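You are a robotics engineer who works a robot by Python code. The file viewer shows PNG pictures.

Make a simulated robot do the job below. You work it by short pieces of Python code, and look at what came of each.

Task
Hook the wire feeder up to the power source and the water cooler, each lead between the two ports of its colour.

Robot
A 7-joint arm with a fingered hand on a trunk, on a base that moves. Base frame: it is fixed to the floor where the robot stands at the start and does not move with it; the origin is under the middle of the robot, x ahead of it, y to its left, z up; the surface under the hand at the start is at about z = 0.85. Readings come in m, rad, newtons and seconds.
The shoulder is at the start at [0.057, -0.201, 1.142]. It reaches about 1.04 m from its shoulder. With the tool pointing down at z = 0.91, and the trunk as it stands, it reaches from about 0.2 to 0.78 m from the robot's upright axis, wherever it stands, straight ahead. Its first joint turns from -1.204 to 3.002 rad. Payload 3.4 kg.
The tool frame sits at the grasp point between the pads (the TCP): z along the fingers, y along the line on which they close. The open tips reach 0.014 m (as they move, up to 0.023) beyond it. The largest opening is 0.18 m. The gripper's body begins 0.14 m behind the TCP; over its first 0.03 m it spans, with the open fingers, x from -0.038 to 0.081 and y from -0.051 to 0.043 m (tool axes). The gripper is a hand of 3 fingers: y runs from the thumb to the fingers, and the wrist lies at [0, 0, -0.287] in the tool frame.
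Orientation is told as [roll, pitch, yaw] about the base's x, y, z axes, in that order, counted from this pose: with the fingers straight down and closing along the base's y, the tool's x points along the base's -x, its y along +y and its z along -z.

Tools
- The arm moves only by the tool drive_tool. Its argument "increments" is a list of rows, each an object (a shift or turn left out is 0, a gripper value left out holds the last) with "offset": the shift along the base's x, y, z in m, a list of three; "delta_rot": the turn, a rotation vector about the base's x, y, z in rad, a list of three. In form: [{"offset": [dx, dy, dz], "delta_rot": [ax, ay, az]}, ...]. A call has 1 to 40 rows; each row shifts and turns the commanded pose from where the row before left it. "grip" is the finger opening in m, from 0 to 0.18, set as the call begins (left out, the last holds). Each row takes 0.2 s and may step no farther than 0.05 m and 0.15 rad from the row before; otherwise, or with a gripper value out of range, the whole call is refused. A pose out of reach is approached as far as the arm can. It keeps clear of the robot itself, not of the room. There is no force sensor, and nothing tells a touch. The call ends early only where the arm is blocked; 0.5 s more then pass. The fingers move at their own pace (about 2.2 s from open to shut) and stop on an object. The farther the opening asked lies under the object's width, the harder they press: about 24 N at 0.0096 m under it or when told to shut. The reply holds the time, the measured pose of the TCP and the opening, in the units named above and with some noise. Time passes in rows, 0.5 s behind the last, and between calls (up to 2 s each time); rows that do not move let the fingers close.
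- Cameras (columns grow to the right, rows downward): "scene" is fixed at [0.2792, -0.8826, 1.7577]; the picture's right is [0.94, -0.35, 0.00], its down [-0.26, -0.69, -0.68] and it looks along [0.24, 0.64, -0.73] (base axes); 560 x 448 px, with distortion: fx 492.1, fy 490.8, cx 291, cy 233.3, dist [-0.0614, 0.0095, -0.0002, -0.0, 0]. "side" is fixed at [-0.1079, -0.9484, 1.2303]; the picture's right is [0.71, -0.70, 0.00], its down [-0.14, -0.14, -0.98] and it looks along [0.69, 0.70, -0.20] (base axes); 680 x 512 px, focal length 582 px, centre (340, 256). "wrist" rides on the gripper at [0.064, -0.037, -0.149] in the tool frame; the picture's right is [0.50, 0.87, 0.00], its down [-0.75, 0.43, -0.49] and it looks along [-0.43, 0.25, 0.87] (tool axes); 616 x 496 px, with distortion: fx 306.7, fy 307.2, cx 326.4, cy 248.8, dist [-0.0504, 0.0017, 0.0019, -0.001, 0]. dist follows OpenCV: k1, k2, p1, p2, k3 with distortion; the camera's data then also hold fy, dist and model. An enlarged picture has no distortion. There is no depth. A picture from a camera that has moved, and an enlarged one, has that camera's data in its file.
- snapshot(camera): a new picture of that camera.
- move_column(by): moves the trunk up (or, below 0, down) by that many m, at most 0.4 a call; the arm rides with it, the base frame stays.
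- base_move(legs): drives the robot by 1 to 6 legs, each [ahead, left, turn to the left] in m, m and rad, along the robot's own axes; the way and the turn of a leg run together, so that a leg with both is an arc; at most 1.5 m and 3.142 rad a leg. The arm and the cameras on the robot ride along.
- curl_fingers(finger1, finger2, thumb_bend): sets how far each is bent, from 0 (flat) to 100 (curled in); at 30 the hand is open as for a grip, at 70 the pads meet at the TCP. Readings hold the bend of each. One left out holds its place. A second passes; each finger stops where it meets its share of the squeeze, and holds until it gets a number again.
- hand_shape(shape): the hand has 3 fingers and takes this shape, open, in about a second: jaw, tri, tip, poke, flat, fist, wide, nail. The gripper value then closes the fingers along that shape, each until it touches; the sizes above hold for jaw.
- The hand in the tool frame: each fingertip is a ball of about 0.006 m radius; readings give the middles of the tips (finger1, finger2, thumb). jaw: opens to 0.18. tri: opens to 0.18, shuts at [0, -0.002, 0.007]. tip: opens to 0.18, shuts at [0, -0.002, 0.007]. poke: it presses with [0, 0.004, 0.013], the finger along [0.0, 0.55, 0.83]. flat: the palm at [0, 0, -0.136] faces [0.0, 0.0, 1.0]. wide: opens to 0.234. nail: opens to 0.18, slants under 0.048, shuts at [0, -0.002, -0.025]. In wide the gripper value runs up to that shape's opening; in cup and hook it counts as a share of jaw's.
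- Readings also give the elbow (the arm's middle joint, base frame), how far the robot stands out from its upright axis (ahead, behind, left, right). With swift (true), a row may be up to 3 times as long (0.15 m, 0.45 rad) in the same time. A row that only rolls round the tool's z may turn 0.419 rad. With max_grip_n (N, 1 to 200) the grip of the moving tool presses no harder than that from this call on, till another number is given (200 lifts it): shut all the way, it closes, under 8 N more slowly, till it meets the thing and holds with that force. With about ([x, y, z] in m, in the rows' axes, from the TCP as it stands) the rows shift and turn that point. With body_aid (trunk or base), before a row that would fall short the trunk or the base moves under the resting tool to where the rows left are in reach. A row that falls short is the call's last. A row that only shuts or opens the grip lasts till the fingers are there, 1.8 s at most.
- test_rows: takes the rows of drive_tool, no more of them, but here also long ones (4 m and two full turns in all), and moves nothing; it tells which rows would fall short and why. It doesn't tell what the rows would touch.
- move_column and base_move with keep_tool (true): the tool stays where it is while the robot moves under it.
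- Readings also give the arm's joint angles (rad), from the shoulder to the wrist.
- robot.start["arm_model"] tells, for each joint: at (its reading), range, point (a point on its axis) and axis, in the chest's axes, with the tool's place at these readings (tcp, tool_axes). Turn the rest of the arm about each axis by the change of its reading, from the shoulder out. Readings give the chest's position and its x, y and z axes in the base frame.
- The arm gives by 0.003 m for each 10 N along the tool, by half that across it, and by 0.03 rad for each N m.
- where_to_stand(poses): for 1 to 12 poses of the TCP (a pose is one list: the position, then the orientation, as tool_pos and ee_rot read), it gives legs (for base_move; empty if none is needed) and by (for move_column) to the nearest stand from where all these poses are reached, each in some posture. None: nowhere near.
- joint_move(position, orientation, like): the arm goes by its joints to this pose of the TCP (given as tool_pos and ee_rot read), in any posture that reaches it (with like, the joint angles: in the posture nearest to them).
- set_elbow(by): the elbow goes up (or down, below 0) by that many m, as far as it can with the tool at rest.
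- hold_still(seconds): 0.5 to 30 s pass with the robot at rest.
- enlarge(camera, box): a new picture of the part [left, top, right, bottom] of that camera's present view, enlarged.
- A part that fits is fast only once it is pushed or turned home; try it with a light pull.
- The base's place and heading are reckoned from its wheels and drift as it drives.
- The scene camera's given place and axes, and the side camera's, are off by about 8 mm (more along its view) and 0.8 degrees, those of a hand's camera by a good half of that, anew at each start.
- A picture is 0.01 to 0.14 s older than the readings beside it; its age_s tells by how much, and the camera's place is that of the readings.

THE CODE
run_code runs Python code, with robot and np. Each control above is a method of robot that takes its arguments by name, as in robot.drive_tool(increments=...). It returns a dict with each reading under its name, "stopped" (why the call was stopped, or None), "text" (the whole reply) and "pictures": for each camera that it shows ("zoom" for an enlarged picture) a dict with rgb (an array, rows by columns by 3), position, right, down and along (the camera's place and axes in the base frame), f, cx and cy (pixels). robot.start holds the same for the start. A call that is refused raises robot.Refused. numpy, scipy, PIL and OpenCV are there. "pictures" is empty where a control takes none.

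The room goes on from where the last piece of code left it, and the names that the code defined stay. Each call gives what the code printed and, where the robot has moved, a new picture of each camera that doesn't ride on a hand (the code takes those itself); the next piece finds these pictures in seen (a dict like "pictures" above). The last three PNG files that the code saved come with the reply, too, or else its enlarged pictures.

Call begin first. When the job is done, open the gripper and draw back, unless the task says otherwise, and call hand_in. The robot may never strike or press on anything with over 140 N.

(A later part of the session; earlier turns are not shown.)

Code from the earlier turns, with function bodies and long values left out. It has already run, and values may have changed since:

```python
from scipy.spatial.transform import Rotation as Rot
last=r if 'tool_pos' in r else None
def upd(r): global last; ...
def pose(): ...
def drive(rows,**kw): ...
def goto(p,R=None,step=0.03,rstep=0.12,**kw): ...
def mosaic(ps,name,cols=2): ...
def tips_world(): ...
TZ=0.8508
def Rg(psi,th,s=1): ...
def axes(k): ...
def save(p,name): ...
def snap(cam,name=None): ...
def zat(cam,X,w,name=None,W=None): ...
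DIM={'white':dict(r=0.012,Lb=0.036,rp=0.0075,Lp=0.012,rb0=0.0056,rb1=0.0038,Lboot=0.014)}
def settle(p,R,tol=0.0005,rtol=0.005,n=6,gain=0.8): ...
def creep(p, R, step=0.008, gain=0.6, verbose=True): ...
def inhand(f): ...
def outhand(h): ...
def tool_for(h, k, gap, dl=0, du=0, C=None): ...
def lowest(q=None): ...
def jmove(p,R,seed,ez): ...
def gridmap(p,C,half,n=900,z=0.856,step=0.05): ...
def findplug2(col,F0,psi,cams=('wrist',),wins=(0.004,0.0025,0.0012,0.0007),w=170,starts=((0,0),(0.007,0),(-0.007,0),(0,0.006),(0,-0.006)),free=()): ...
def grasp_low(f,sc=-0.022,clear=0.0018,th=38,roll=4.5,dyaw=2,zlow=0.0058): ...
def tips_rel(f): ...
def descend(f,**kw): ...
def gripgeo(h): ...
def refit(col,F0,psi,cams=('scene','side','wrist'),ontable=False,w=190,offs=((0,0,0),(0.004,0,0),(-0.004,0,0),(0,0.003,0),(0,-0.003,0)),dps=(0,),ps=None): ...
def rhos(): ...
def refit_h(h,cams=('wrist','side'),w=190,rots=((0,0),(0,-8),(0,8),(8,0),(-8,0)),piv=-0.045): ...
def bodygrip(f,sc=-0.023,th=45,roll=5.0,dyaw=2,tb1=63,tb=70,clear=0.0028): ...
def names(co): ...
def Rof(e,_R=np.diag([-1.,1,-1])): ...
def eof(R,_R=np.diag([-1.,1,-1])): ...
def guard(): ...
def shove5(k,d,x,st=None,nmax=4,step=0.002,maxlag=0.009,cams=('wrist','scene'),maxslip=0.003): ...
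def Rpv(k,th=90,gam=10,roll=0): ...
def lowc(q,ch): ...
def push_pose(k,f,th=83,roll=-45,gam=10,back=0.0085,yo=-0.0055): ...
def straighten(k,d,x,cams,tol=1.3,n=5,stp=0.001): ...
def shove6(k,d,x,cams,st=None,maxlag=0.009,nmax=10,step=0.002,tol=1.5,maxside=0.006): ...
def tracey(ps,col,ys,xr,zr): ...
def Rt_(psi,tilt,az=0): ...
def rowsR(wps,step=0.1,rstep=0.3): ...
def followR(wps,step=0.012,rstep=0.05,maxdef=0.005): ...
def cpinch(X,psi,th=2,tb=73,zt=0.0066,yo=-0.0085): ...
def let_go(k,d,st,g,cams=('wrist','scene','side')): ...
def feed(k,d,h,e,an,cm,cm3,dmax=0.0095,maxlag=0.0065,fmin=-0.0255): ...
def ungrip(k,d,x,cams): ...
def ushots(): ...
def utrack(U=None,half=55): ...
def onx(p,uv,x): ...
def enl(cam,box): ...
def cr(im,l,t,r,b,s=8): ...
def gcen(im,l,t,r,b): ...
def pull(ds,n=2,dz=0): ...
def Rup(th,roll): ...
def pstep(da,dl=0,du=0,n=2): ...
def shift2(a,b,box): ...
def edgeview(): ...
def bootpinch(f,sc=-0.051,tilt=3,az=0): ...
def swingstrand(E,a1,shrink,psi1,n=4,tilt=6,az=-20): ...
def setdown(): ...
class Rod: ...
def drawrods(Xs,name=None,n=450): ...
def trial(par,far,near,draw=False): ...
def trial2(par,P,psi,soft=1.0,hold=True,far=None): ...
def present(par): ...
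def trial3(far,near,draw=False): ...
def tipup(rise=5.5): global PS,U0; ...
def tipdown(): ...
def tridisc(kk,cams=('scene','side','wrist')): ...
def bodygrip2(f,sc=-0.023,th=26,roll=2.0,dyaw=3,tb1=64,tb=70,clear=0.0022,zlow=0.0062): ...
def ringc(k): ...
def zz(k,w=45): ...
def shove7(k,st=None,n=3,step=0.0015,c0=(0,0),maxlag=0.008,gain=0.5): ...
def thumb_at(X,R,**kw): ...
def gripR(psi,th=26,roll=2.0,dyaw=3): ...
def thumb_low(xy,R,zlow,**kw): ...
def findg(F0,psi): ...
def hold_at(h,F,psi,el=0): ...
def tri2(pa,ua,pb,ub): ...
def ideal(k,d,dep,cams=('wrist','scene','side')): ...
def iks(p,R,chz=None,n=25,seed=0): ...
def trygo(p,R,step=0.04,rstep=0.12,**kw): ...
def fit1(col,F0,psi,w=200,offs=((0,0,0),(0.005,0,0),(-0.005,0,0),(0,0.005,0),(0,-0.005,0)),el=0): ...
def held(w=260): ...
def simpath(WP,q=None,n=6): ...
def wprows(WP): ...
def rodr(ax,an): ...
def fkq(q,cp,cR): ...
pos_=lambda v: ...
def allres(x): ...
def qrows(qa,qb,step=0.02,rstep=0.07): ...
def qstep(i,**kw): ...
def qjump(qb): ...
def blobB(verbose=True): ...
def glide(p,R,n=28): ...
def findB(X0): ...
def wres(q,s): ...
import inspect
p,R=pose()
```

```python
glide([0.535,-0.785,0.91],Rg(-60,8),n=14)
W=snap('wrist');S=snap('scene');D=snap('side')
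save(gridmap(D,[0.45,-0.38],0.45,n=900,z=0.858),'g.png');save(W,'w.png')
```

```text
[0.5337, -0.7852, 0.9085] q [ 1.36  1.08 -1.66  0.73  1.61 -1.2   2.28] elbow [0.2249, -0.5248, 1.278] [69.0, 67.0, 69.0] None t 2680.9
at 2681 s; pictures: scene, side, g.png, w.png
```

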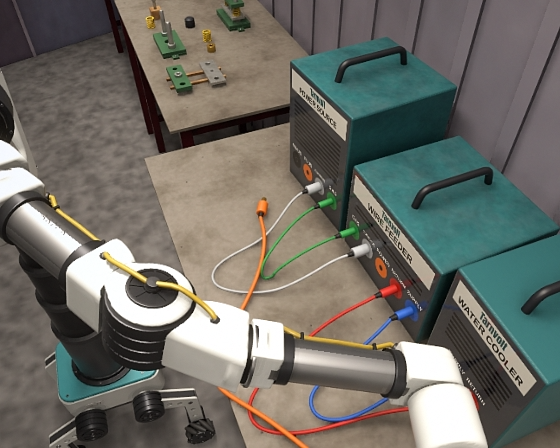

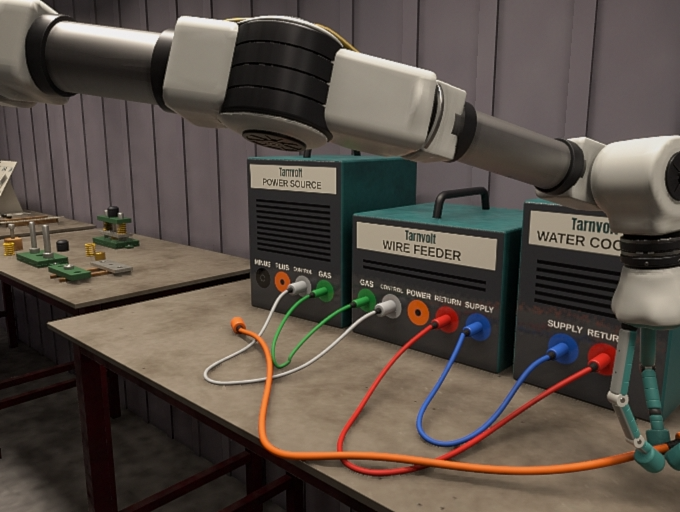

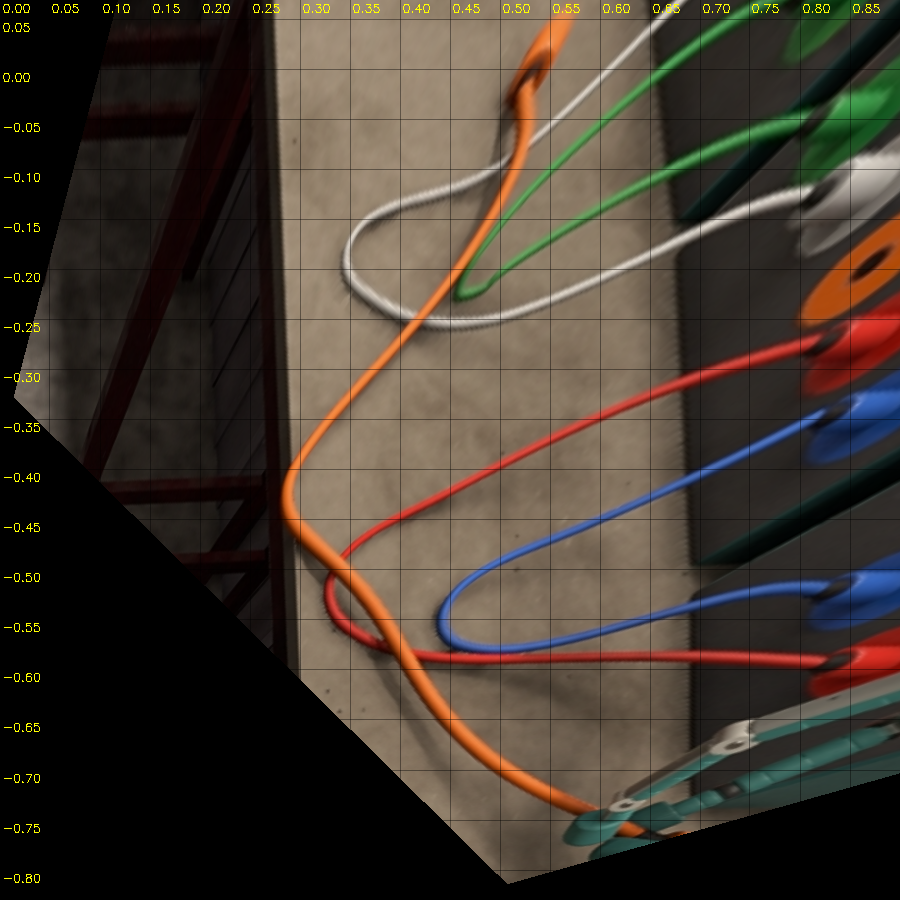

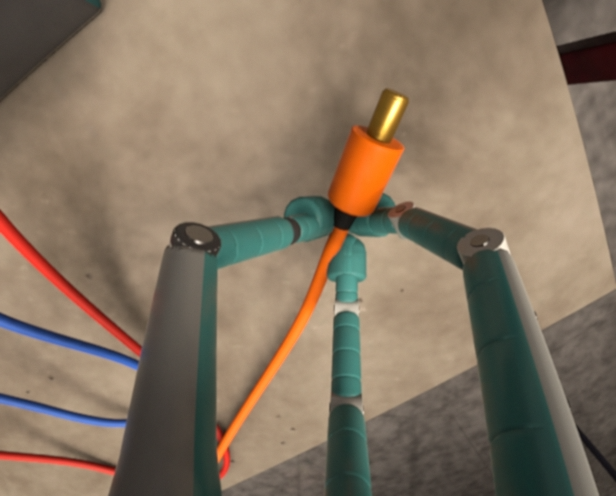

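```python
r=upd(robot.move_column(by=-0.04,keep_tool=True));print(last['tool_pos'],last['chest position'],np.round(last['joint angles'],2),r['stopped'])
for tgt,psi,th in (([0.58,-0.78,0.89],-60,12),([0.57,-0.80,0.89],-62,14),([0.56,-0.79,0.865],-60,8),([0.58,-0.78,0.865],-60,10)):
    pc,Rc=pose();R=Rg(psi,th);n=8;w_=Rot.from_matrix(R@Rc.T).as_rotvec()
    print(tgt,robot.test_rows(increments=[{'offset':((np.array(tgt)-pc)/n).tolist(),'delta_rot':(w_/n).tolist()}]*n)['text'][:200])
```

```text
[0.5335, -0.785, 0.9087] [0.0092, -0.0095, 1.2884] [ 1.44  1.14 -1.66  0.83  1.56 -1.27  2.33] None
[0.58, -0.78, 0.89] every row is in reach
fingertips at the last pose, as now bent (base frame): [[0.579, -0.791, 0.882], [0.567, -0.782, 0.88], [0.586, -0.778, 0.884]]
[0.57, -0.8, 0.89] every row is in reach
fingertips at the last pose, as now bent (base frame): [[0.569, -0.811, 0.883], [0.558, -0.801, 0.88], [0.577, -0.799, 0.884]]
[0.56, -0.79, 0.865] would fall short: row 6, 8 (row 6: the arm is stretched; short by 0.007 m and 0.0 rad; the last pose is in reach with the trunk moved by -0.05 m; with body_aid the robot looks for a place from which t
[0.58, -0.78, 0.865] would fall short: row 6, 7 (row 6: the arm is stretched; short by 0.007 m and 0.0 rad; the last pose is in reach with the trunk moved by -0.05 m; with body_aid the robot looks for a place from which t
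at 2682 s; pictures: scene, side
```

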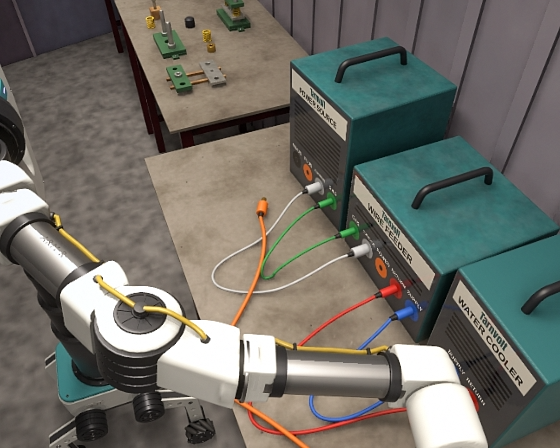

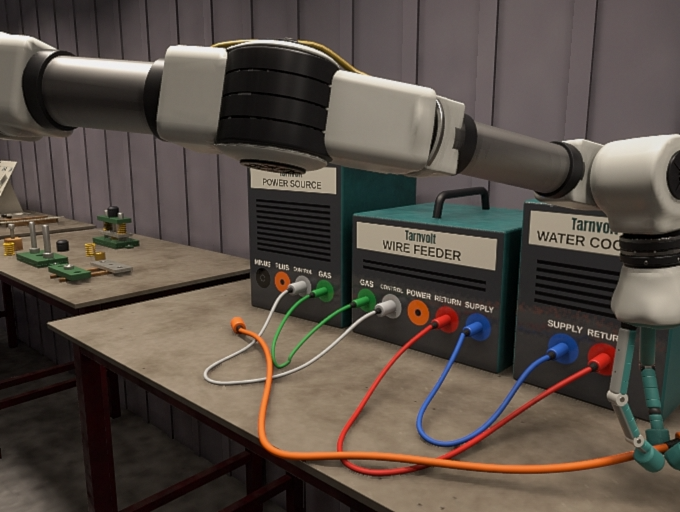

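```python
glide([0.575,-0.795,0.888],Rg(-62,16),n=12)
D=snap('side');save(gridmap(D,[0.45,-0.38],0.45,n=900,z=0.858),'g.png')
print(tips_world()[:,2]-TZ)
```

```text
[0.5758, -0.794, 0.8877] q [ 1.39  1.08 -1.66  0.8   1.47 -1.12  2.44] elbow [0.2288, -0.5249, 1.2457] [69.0, 67.0, 69.0] None t 2685.2
[0.0302 0.0274 0.0314]
at 2685 s; pictures: scene, side, g.png
```

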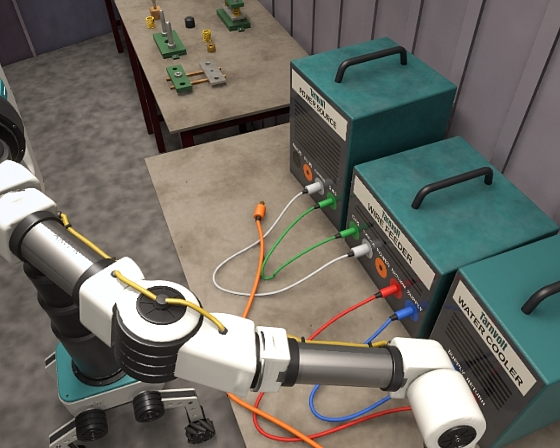

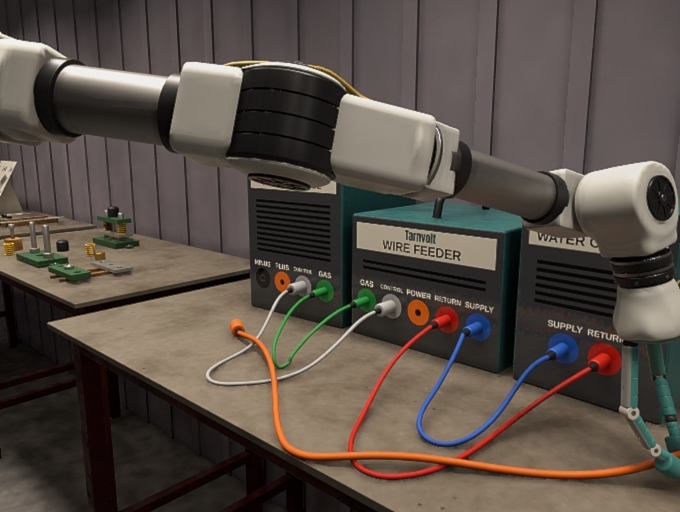

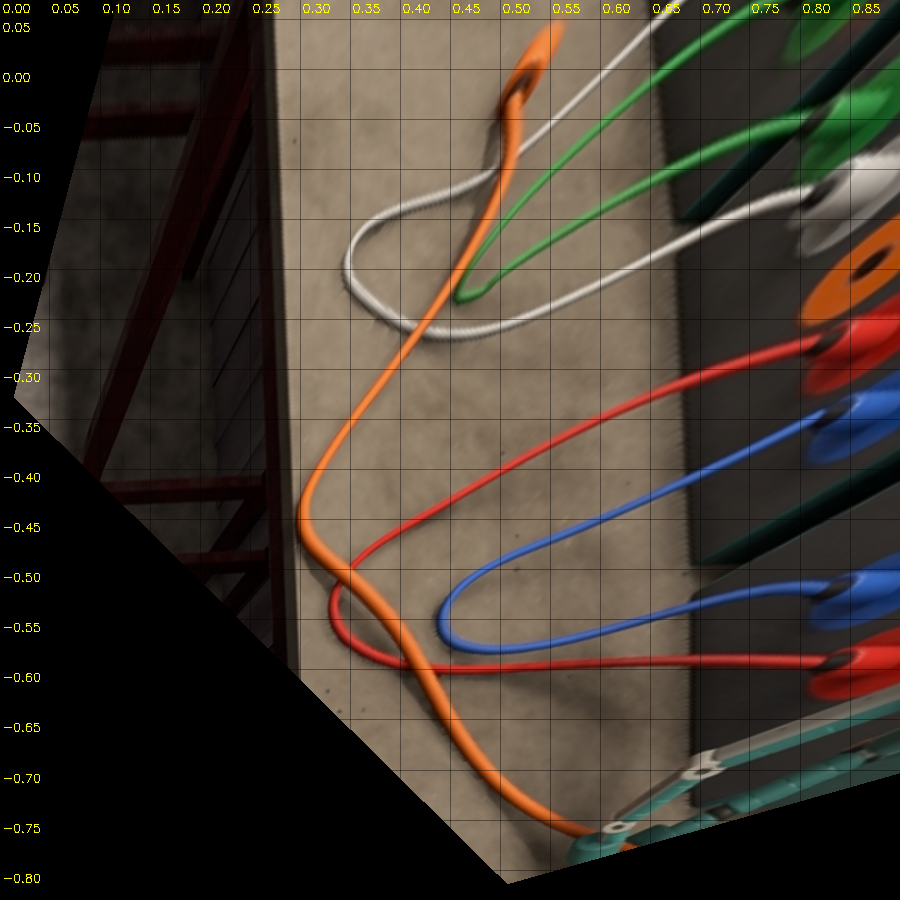

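```python
glide([0.573,-0.792,0.8695],Rg(-62,14),n=6)
print(tips_world()[:,2]-TZ)
save(held(300),'z.png')
```

```text
[0.5734, -0.793, 0.8707] q [ 1.35  1.03 -1.64  0.7   1.52 -1.12  2.38] elbow [0.2457, -0.5138, 1.2362] [68.0, 67.0, 69.0] None t 2687.0
[0.013  0.0105 0.0144]
at 2687 s; pictures: scene, side, z.png
```

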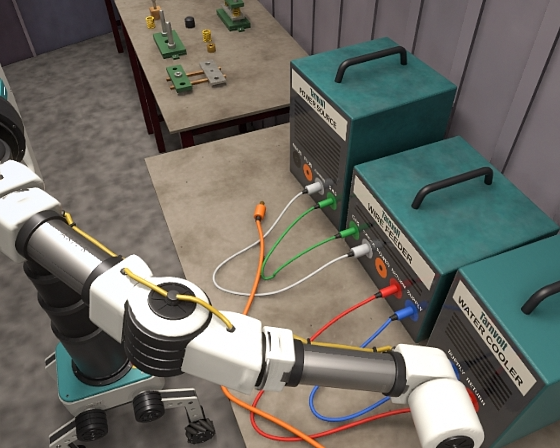

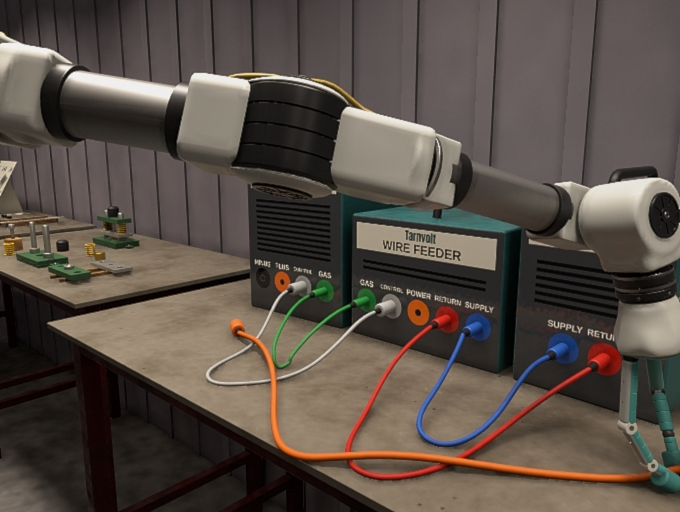

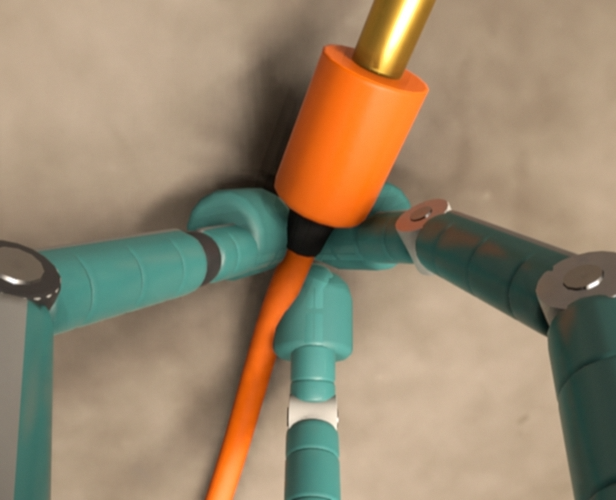

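```python
drive([{'offset':[0,0,-0.0015]}])
upd(robot.curl_fingers(thumb_bend=63));upd(robot.curl_fingers(thumb_bend=57))
z1=held(300)
drive([{'offset':[-0.001,0.002,0.008]}]*8)
z2=snap('wrist');mosaic([z1,z2],'m.png');print(last['tool_pos'],last['bend'])
```

```text
[0.5635, -0.7776, 0.9306] [70.0, 70.0, 56.0]
at 2693 s; pictures: scene, side, m.png
```

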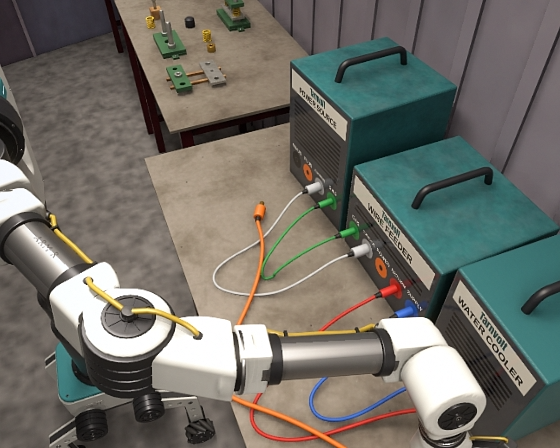

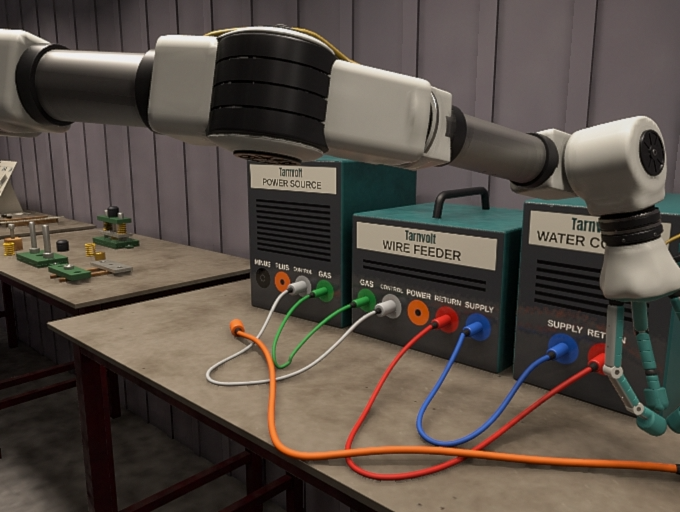

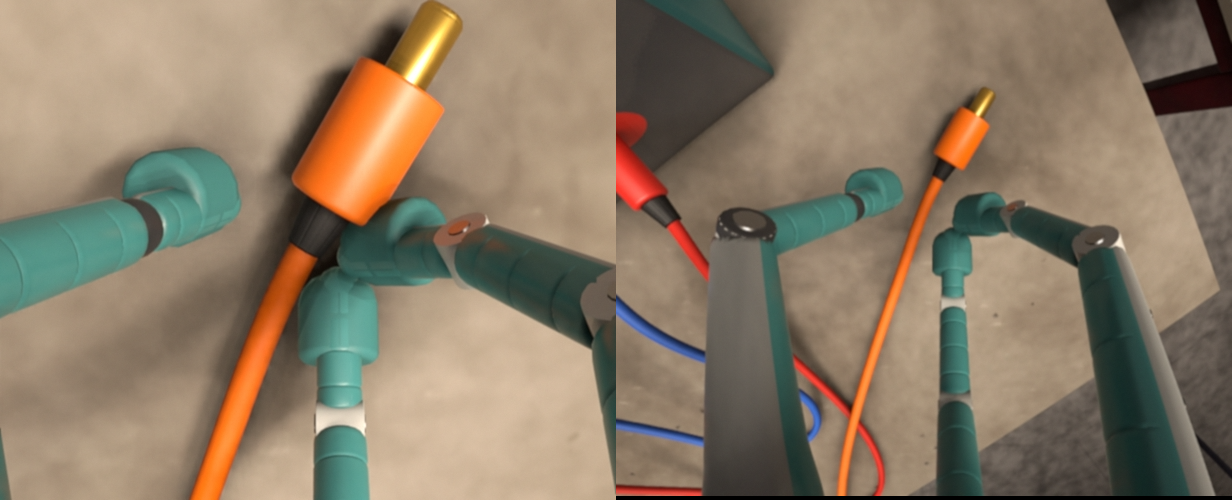

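```python
glide([0.50,-0.70,1.06],Rg(-55,14),n=10)
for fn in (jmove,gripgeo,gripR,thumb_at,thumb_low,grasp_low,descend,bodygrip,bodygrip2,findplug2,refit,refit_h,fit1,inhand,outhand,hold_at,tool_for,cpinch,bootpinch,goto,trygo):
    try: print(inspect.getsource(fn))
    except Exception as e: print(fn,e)
```

```text
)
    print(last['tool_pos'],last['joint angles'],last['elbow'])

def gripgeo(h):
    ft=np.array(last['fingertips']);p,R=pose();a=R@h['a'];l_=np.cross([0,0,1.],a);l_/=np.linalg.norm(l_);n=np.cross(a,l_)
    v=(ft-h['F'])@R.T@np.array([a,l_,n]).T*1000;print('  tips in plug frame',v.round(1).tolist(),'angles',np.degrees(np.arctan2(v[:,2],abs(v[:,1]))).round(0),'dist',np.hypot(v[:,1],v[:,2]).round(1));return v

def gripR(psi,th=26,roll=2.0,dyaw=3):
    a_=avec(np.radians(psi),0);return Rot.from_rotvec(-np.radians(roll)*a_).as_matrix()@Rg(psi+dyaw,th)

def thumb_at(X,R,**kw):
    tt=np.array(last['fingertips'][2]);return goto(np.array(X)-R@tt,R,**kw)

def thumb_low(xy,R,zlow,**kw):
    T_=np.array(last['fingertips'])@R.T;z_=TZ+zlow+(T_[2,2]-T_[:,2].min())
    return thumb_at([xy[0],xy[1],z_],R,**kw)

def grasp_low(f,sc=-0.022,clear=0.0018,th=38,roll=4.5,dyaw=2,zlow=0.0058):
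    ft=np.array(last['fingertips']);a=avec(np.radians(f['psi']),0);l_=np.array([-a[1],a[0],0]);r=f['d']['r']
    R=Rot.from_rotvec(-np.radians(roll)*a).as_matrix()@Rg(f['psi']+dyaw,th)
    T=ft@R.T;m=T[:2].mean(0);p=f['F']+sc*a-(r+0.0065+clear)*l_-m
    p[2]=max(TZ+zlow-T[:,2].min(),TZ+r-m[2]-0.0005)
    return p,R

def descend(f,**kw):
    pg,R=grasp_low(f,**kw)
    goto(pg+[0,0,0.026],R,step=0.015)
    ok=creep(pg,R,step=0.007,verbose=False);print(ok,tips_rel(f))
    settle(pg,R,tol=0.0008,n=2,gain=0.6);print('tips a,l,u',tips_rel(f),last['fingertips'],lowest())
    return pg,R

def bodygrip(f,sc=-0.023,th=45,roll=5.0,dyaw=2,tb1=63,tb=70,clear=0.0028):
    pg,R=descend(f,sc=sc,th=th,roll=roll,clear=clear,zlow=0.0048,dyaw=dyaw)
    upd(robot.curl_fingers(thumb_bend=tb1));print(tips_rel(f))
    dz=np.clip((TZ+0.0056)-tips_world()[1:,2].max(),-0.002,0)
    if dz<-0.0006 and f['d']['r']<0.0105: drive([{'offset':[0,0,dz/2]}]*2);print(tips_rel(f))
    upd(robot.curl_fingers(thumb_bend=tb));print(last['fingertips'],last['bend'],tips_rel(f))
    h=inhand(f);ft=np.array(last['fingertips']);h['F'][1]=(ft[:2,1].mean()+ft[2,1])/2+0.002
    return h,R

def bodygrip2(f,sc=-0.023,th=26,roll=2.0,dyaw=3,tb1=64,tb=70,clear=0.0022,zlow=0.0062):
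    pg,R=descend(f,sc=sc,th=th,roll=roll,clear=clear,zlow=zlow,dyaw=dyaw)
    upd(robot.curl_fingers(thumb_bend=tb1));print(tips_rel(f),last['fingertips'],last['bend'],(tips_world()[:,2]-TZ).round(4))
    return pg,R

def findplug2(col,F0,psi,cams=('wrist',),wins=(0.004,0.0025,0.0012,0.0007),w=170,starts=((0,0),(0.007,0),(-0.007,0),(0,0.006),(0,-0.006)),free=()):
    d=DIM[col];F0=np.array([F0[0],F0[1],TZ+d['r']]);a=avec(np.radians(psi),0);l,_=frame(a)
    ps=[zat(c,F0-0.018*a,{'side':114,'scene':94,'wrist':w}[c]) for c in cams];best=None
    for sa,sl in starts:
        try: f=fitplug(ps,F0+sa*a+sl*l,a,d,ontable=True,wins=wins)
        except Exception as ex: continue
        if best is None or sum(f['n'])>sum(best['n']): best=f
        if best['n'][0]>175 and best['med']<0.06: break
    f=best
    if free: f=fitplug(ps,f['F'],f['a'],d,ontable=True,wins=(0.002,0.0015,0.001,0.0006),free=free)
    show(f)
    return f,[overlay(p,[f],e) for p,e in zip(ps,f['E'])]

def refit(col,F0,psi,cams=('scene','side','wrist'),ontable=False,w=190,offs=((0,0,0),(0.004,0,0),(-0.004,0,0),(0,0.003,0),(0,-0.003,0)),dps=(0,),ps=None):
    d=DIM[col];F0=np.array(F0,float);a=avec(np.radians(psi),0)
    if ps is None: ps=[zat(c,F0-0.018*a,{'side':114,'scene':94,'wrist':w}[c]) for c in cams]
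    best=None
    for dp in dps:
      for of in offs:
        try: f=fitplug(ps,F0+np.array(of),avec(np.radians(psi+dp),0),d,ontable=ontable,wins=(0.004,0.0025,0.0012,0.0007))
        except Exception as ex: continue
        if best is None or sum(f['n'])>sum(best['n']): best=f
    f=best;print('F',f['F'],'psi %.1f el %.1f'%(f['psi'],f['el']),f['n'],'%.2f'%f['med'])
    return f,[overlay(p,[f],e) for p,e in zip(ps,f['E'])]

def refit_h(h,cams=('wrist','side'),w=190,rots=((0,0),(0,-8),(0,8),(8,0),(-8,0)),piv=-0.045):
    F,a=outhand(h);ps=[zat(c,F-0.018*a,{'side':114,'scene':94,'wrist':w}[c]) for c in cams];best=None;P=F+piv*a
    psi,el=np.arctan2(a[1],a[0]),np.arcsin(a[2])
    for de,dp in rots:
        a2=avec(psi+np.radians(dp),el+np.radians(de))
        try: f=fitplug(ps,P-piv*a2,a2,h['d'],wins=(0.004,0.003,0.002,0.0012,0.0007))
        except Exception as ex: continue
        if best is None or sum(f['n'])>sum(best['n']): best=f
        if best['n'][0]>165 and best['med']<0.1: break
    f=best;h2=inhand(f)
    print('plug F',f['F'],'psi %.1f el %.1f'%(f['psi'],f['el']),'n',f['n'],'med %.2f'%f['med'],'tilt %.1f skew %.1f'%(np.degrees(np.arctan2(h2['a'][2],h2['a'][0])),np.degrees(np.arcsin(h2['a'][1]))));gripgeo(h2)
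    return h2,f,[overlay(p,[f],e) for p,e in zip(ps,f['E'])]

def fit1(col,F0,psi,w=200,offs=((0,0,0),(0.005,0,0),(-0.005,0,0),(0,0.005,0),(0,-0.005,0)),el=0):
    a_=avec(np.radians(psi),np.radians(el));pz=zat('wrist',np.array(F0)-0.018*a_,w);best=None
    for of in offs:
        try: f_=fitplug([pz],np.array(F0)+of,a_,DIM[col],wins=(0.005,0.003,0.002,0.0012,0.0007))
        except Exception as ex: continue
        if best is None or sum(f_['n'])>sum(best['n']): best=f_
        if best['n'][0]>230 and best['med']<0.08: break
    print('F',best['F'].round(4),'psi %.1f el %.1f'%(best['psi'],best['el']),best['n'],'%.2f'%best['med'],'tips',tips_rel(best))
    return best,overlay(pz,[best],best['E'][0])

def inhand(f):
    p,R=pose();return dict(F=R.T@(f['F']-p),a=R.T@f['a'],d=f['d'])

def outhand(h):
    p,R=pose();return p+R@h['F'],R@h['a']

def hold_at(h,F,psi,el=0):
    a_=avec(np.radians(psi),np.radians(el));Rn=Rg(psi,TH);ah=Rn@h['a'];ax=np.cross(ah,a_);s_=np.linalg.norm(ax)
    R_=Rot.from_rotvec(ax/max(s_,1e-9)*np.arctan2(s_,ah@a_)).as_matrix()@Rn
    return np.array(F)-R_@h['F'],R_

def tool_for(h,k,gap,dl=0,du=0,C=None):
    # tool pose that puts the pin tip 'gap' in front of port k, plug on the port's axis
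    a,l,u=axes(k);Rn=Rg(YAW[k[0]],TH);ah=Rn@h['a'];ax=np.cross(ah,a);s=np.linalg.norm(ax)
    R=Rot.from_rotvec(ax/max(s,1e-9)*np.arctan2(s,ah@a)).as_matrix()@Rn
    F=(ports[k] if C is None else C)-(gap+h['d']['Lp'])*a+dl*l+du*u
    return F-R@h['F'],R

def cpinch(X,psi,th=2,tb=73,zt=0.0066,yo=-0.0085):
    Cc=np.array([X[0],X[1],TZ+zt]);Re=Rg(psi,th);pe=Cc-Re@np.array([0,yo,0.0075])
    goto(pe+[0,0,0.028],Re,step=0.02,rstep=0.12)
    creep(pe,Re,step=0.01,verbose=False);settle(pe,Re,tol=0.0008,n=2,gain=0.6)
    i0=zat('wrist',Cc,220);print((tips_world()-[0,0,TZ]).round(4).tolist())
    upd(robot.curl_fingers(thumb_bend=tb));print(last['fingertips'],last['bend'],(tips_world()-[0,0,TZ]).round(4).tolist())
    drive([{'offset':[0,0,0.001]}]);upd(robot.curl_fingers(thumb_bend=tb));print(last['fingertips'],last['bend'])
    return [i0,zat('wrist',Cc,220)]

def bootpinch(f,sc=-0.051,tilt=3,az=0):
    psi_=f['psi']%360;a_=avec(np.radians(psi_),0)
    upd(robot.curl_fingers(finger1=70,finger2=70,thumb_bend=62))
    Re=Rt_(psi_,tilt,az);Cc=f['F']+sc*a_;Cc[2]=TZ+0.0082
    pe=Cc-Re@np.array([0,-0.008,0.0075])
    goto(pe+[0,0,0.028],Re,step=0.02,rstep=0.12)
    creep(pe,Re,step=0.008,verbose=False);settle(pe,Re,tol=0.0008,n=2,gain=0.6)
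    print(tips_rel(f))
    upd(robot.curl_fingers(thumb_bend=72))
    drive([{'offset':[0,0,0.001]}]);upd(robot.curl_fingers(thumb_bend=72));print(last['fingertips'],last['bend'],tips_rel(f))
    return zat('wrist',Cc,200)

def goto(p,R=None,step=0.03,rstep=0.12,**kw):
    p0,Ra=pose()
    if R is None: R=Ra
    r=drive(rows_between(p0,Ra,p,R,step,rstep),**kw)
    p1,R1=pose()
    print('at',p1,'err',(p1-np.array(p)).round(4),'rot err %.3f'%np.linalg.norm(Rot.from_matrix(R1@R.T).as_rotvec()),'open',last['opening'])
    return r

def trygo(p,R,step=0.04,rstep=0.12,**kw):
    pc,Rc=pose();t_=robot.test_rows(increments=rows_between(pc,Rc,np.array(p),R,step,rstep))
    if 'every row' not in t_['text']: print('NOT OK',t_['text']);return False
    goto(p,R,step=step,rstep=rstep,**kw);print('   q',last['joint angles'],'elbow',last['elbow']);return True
at 2695 s; pictures: scene, side
```

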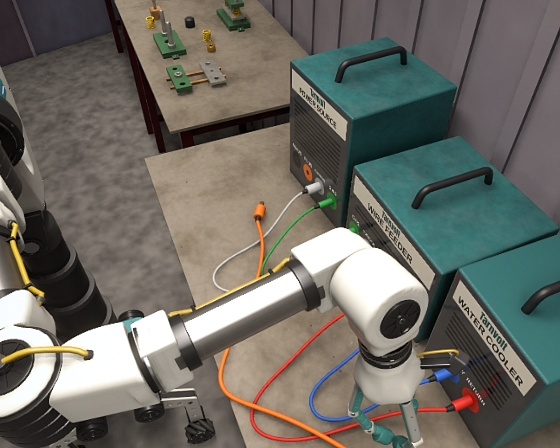

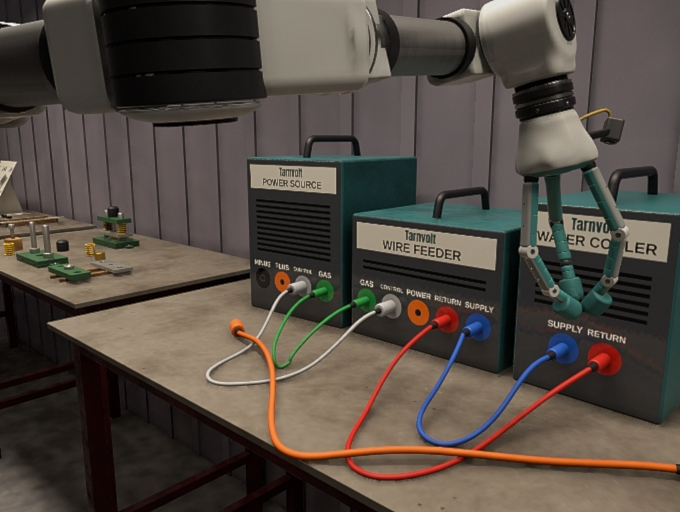

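```python
import linecache
guard()
k='P_orange';d=DIM['orange'];A,l,u=axes(k)
r=upd(robot.move_column(by=0.025,keep_tool=True));print(last['chest position'])
upd(robot.curl_fingers(finger1=70,finger2=70,thumb_bend=57.5))
trygo([0.50,-0.45,1.08],Rg(-15,22))
jmove([0.50,-0.22,1.08],Rg(25,25),[0.7,1.0,-0.7,2.3,0.9,-1.6,2.3],1.17)
trygo([0.485,-0.05,1.0],Rg(65,25))
print(lowest())
W_=snap('wrist','w.png');save(gridmap(W_,[0.52,0.0],0.16,n=640,z=0.862,step=0.02),'g.png')
```

```text
[0.005, -0.0092, 1.3133]
at [ 0.4985 -0.4512  1.0803] err [-0.0015 -0.0012  0.0003] rot err 0.006 open 0.0251
   q [1.541, 1.541, -1.487, 2.283, 1.267, -1.401, 2.592] elbow [0.0643, -0.5862, 1.3145]
jmove to [ 0.75  1.02 -0.58  2.44  1.18 -1.69  2.24] ik 0.0000 clear table 0.179 faces 0.17
[0.4997, -0.2201, 1.0809] [0.749, 1.035, -0.579, 2.457, 1.185, -1.688, 2.25] [0.1844, -0.5231, 1.1744]
at [ 0.4876 -0.0543  0.9975] err [ 0.0026 -0.0043 -0.0025] rot err 0.007 open 0.0251
   q [0.778, 0.735, -0.845, 2.311, 1.141, -1.585, 1.698] elbow [0.247, -0.442, 1.1139]
{'elbow': 0.164, 'wrist': 0.337, 'fore': 0.349}
at 2704 s; pictures: scene, side, w.png, g.png
```

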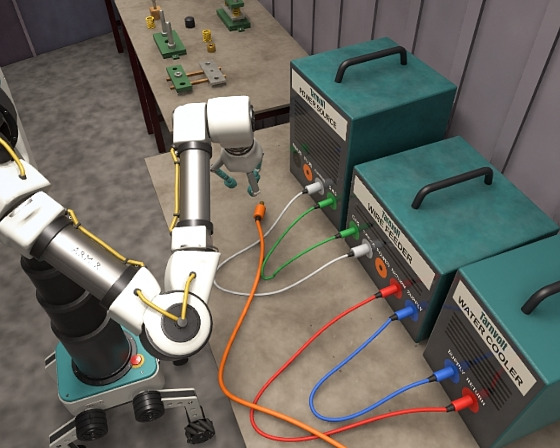

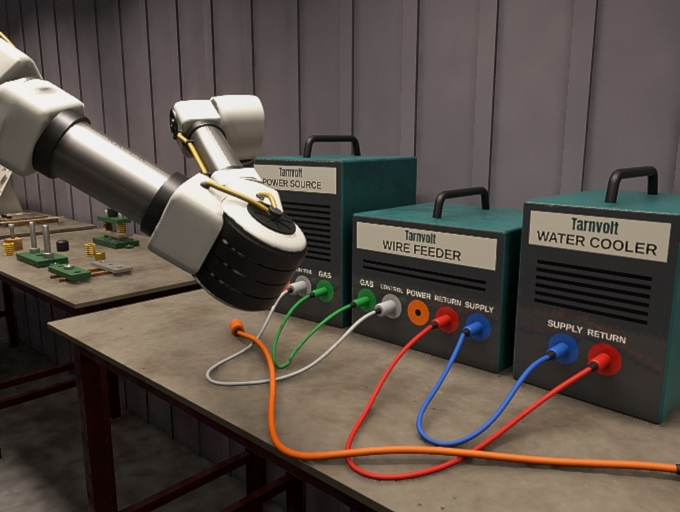

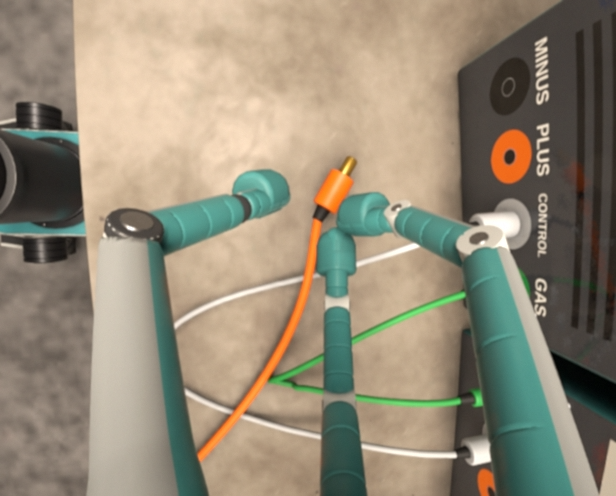

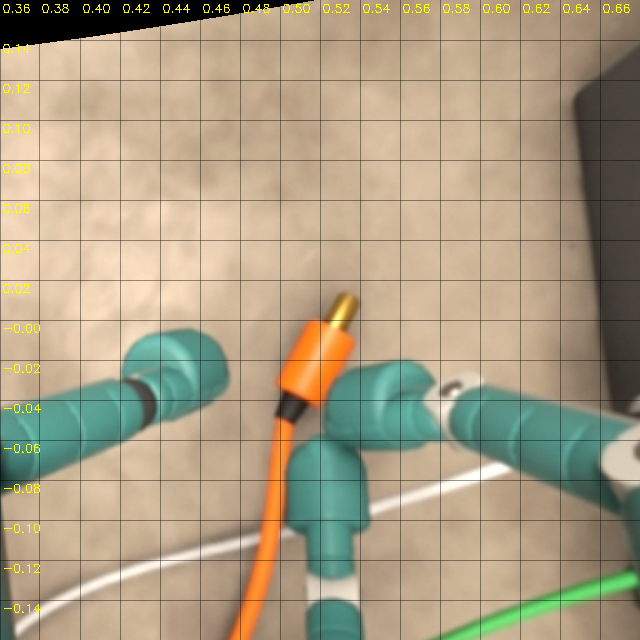

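```python
upd(robot.curl_fingers(finger1=70,finger2=70,thumb_bend=52));print(last['fingertips'],last['opening'])
f0=dict(F=np.array([0.527,-0.005,TZ+d['r']]),psi=62,d=d)
pg,Rq=grasp_low(f0,sc=-0.023,th=30,roll=2.0,clear=0.0025,zlow=0.0062,dyaw=4)
trygo(pg+[0,0,0.05],Rq,step=0.02);print(lowest())
f,o=findplug2('orange',(0.527,-0.005),62,cams=('wrist','side','scene'),w=200)
mosaic(o,'a.png')
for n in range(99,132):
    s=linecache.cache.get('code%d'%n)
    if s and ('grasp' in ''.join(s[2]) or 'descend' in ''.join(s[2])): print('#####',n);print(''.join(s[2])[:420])
```

```text
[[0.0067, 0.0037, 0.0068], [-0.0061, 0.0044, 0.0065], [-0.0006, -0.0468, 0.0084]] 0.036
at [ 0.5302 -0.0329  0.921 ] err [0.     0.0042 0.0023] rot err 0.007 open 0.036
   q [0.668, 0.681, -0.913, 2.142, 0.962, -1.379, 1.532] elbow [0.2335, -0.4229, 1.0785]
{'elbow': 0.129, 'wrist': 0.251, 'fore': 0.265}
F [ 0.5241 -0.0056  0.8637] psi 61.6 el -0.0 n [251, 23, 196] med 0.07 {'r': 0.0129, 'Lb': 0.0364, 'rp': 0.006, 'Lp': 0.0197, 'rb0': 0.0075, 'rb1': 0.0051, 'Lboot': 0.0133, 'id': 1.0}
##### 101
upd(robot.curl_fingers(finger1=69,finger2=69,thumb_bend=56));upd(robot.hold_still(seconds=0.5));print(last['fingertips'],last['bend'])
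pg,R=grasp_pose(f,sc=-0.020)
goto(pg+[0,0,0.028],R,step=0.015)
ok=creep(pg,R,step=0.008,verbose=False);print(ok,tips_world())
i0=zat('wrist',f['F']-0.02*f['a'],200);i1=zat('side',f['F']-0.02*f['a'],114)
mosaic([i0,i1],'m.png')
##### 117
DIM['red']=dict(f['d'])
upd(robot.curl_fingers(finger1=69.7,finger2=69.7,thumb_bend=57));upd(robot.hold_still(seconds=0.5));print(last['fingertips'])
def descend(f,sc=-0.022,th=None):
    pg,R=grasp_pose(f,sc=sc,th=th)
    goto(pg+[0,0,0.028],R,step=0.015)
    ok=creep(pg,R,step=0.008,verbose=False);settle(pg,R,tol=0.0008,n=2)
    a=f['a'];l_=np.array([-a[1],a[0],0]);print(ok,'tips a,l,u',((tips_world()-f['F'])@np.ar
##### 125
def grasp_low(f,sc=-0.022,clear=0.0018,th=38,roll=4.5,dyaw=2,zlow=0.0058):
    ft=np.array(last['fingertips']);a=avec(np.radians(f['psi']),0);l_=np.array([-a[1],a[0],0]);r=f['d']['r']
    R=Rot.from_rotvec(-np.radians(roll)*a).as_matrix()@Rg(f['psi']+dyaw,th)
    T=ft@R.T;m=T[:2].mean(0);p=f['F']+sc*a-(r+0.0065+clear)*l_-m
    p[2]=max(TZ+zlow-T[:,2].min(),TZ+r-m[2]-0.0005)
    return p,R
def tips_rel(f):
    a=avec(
at 2707 s; pictures: scene, side, a.png
```

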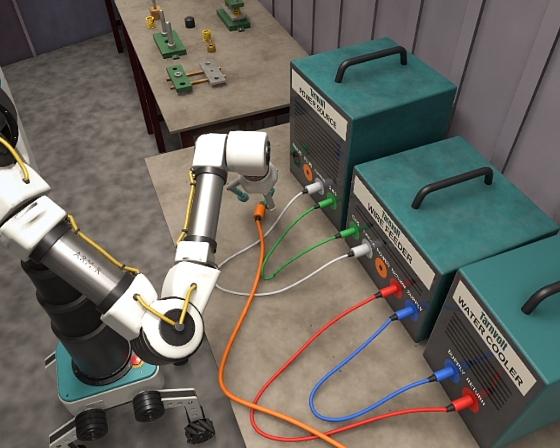

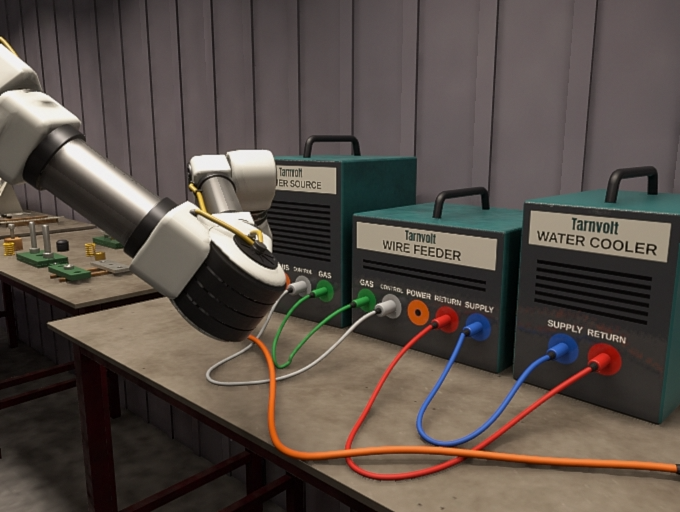

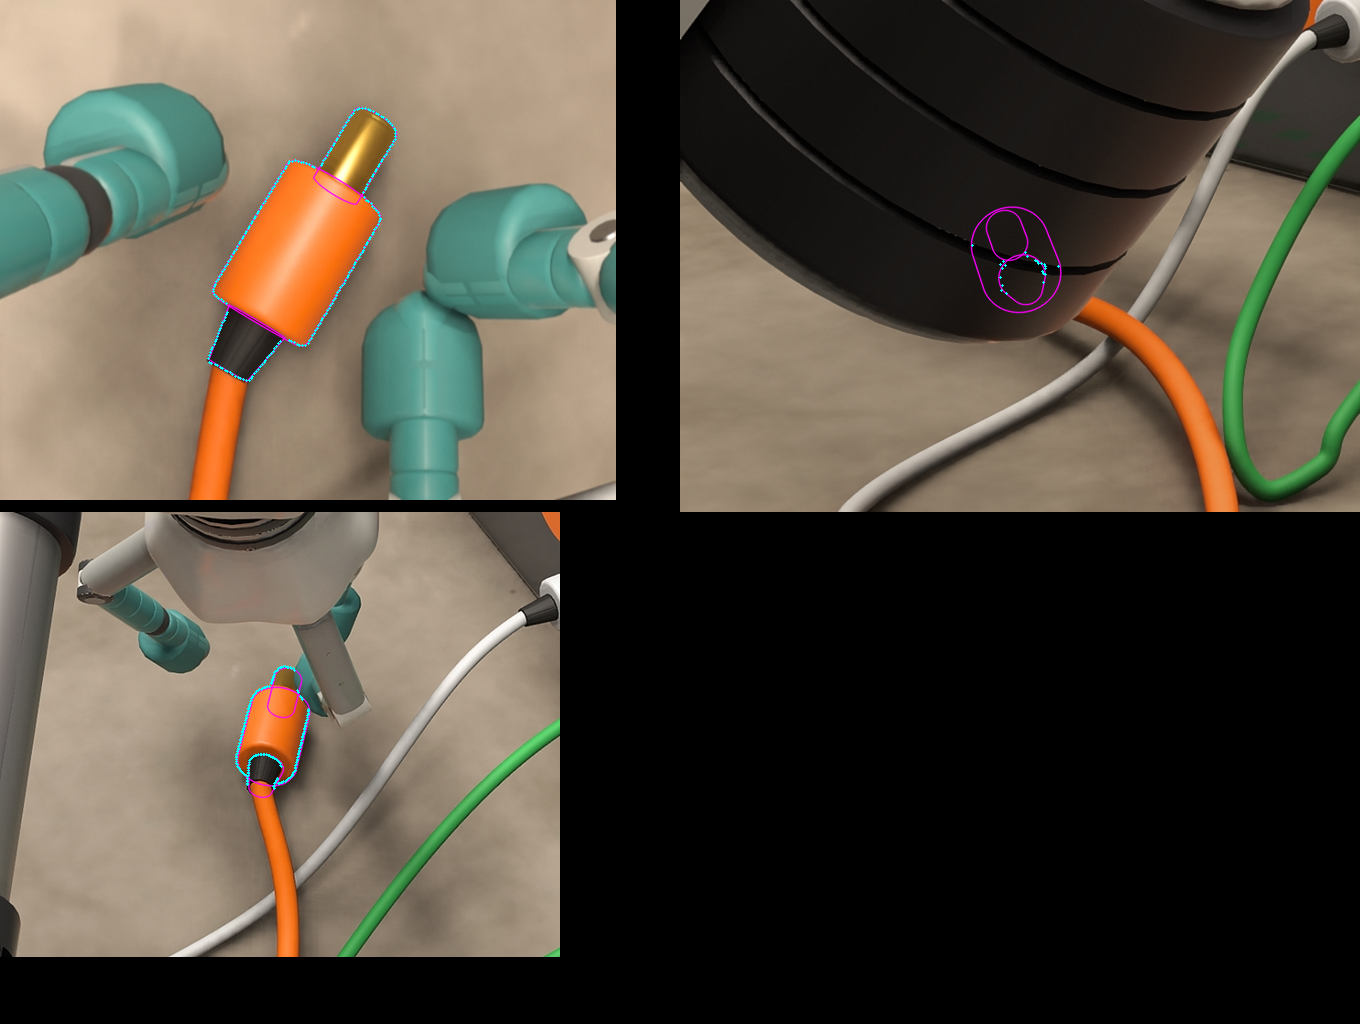

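```python
upd(robot.set_elbow(by=0.09));print(last['joint angles'],last['elbow'])
pg,Rq=grasp_low(f,sc=-0.023,th=30,roll=2.0,clear=0.0025,zlow=0.0062,dyaw=3);pg[2]-=0.0008
goto(pg+[0,0,0.026],Rq,step=0.015)
ok=creep(pg,Rq,step=0.007,verbose=False);settle(pg,Rq,tol=0.0008,n=2,gain=0.6)
print(ok,tips_rel(f),(tips_world()[:,2]-TZ).round(4),lowest())
f1,o=findplug2('orange',f['F'][:2],f['psi'],cams=('wrist','scene'),w=200);print(tips_rel(f1))
mosaic(o+[zat('side',f['F']-0.02*f['a'],114)],'a.png')
```

```text
[0.986, 0.827, -1.312, 2.152, 1.04, -1.115, 1.688] [0.2593, -0.4646, 1.1612]
at [ 0.527  -0.0394  0.8937] err [-0.     -0.0018 -0.0001] rot err 0.007 open 0.036
settled 1 err mm [ 0.1 -0.7  0.1] rot [ 0.004 -0.003  0.001]
True [[-16.9, -20.7, 1.6], [-28.1, -22.2, -4.5], [-25.0, 29.2, -5.2]] [0.0144 0.0084 0.0077] {'elbow': 0.19, 'wrist': 0.198, 'fore': 0.207}
F [ 0.5244 -0.0064  0.8637] psi 61.6 el -0.0 n [248, 102] med 0.05 {'r': 0.0129, 'Lb': 0.0364, 'rp': 0.006, 'Lp': 0.0197, 'rb0': 0.0075, 'rb1': 0.0051, 'Lboot': 0.0133, 'id': 1.0}
[[-16.2, -20.0, 1.6], [-27.4, -21.5, -4.5], [-24.4, 30.0, -5.2]]
at 2713 s; pictures: scene, side, a.png
```

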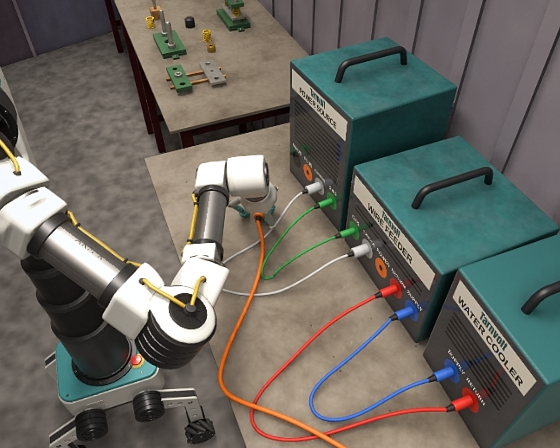

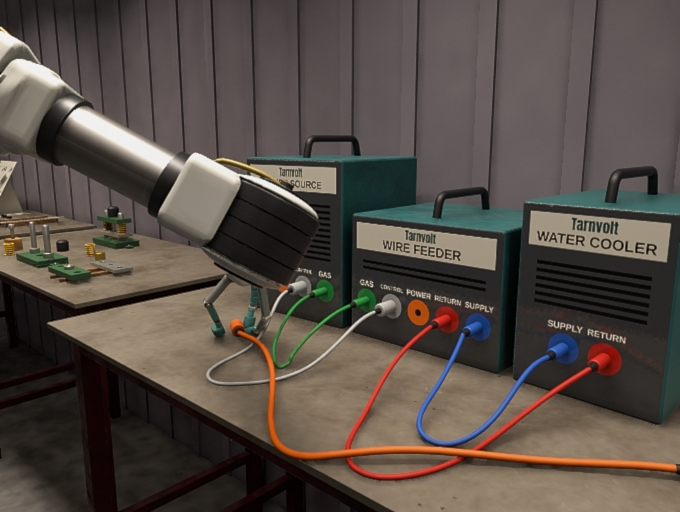

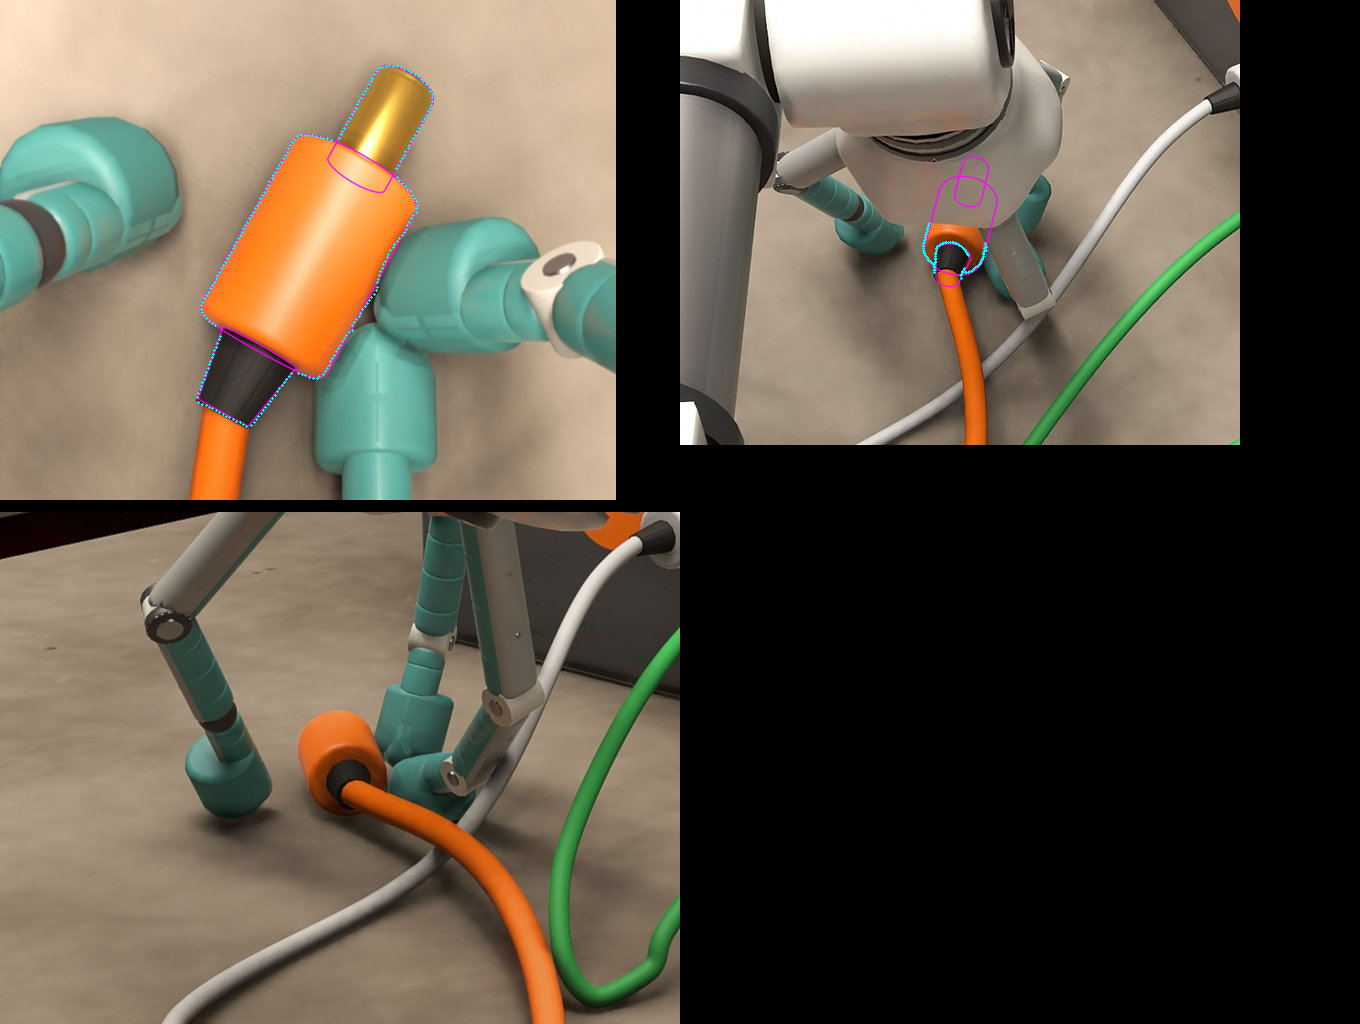

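```python
drive([{'offset':[0,0,0.0012]}])
f=f1
upd(robot.curl_fingers(thumb_bend=56));print(tips_rel(f),last['fingertips'],last['bend'])
upd(robot.curl_fingers(thumb_bend=68));print(last['fingertips'],last['bend'],tips_rel(f))
h=inhand(f);ft=np.array(last['fingertips']);h['F'][1]=(ft[:2,1].mean()+ft[2,1])/2+0.001
drive([{'offset':[0,0,0.002]}]*2+[{'offset':[0,0,0.003]}]*4);print(last['fingertips'],last['bend'])
h,f2,o=refit_h(h,cams=('wrist','side'))
mosaic(o,'a.png')
```

```text
[[-15.6, -19.9, 2.8], [-26.8, -21.3, -3.3], [-23.0, 21.2, -3.4]] [[0.0067, 0.0037, 0.0068], [-0.0061, 0.0044, 0.0065], [-0.0002, -0.0379, 0.0084]] [70.0, 70.0, 56.0]
[[0.0061, 0.0023, 0.008], [-0.0062, 0.0019, 0.0061], [0.0002, -0.0307, 0.0116]] [70.0, 70.0, 63.0] [[-15.8, -19.0, 2.0], [-27.4, -19.4, -2.5], [-20.8, 13.5, -5.2]]
[[0.0064, 0.002, 0.0077], [-0.0062, 0.0006, 0.0067], [-0.0007, -0.0306, 0.0108]] [70.0, 70.0, 63.0]
plug F [ 0.5268 -0.0073  0.8776] psi 60.9 el -1.8 n [217, 64] med 0.08 tilt 31.7 skew 3.6
  tips in plug frame [[-17.5, -15.1, 1.9], [-28.8, -14.6, -3.9], [-23.9, 16.9, -5.6]] angles [  7. -15. -18.] dist [15.2 15.1 17.8]
at 2718 s; pictures: scene, side, a.png
```

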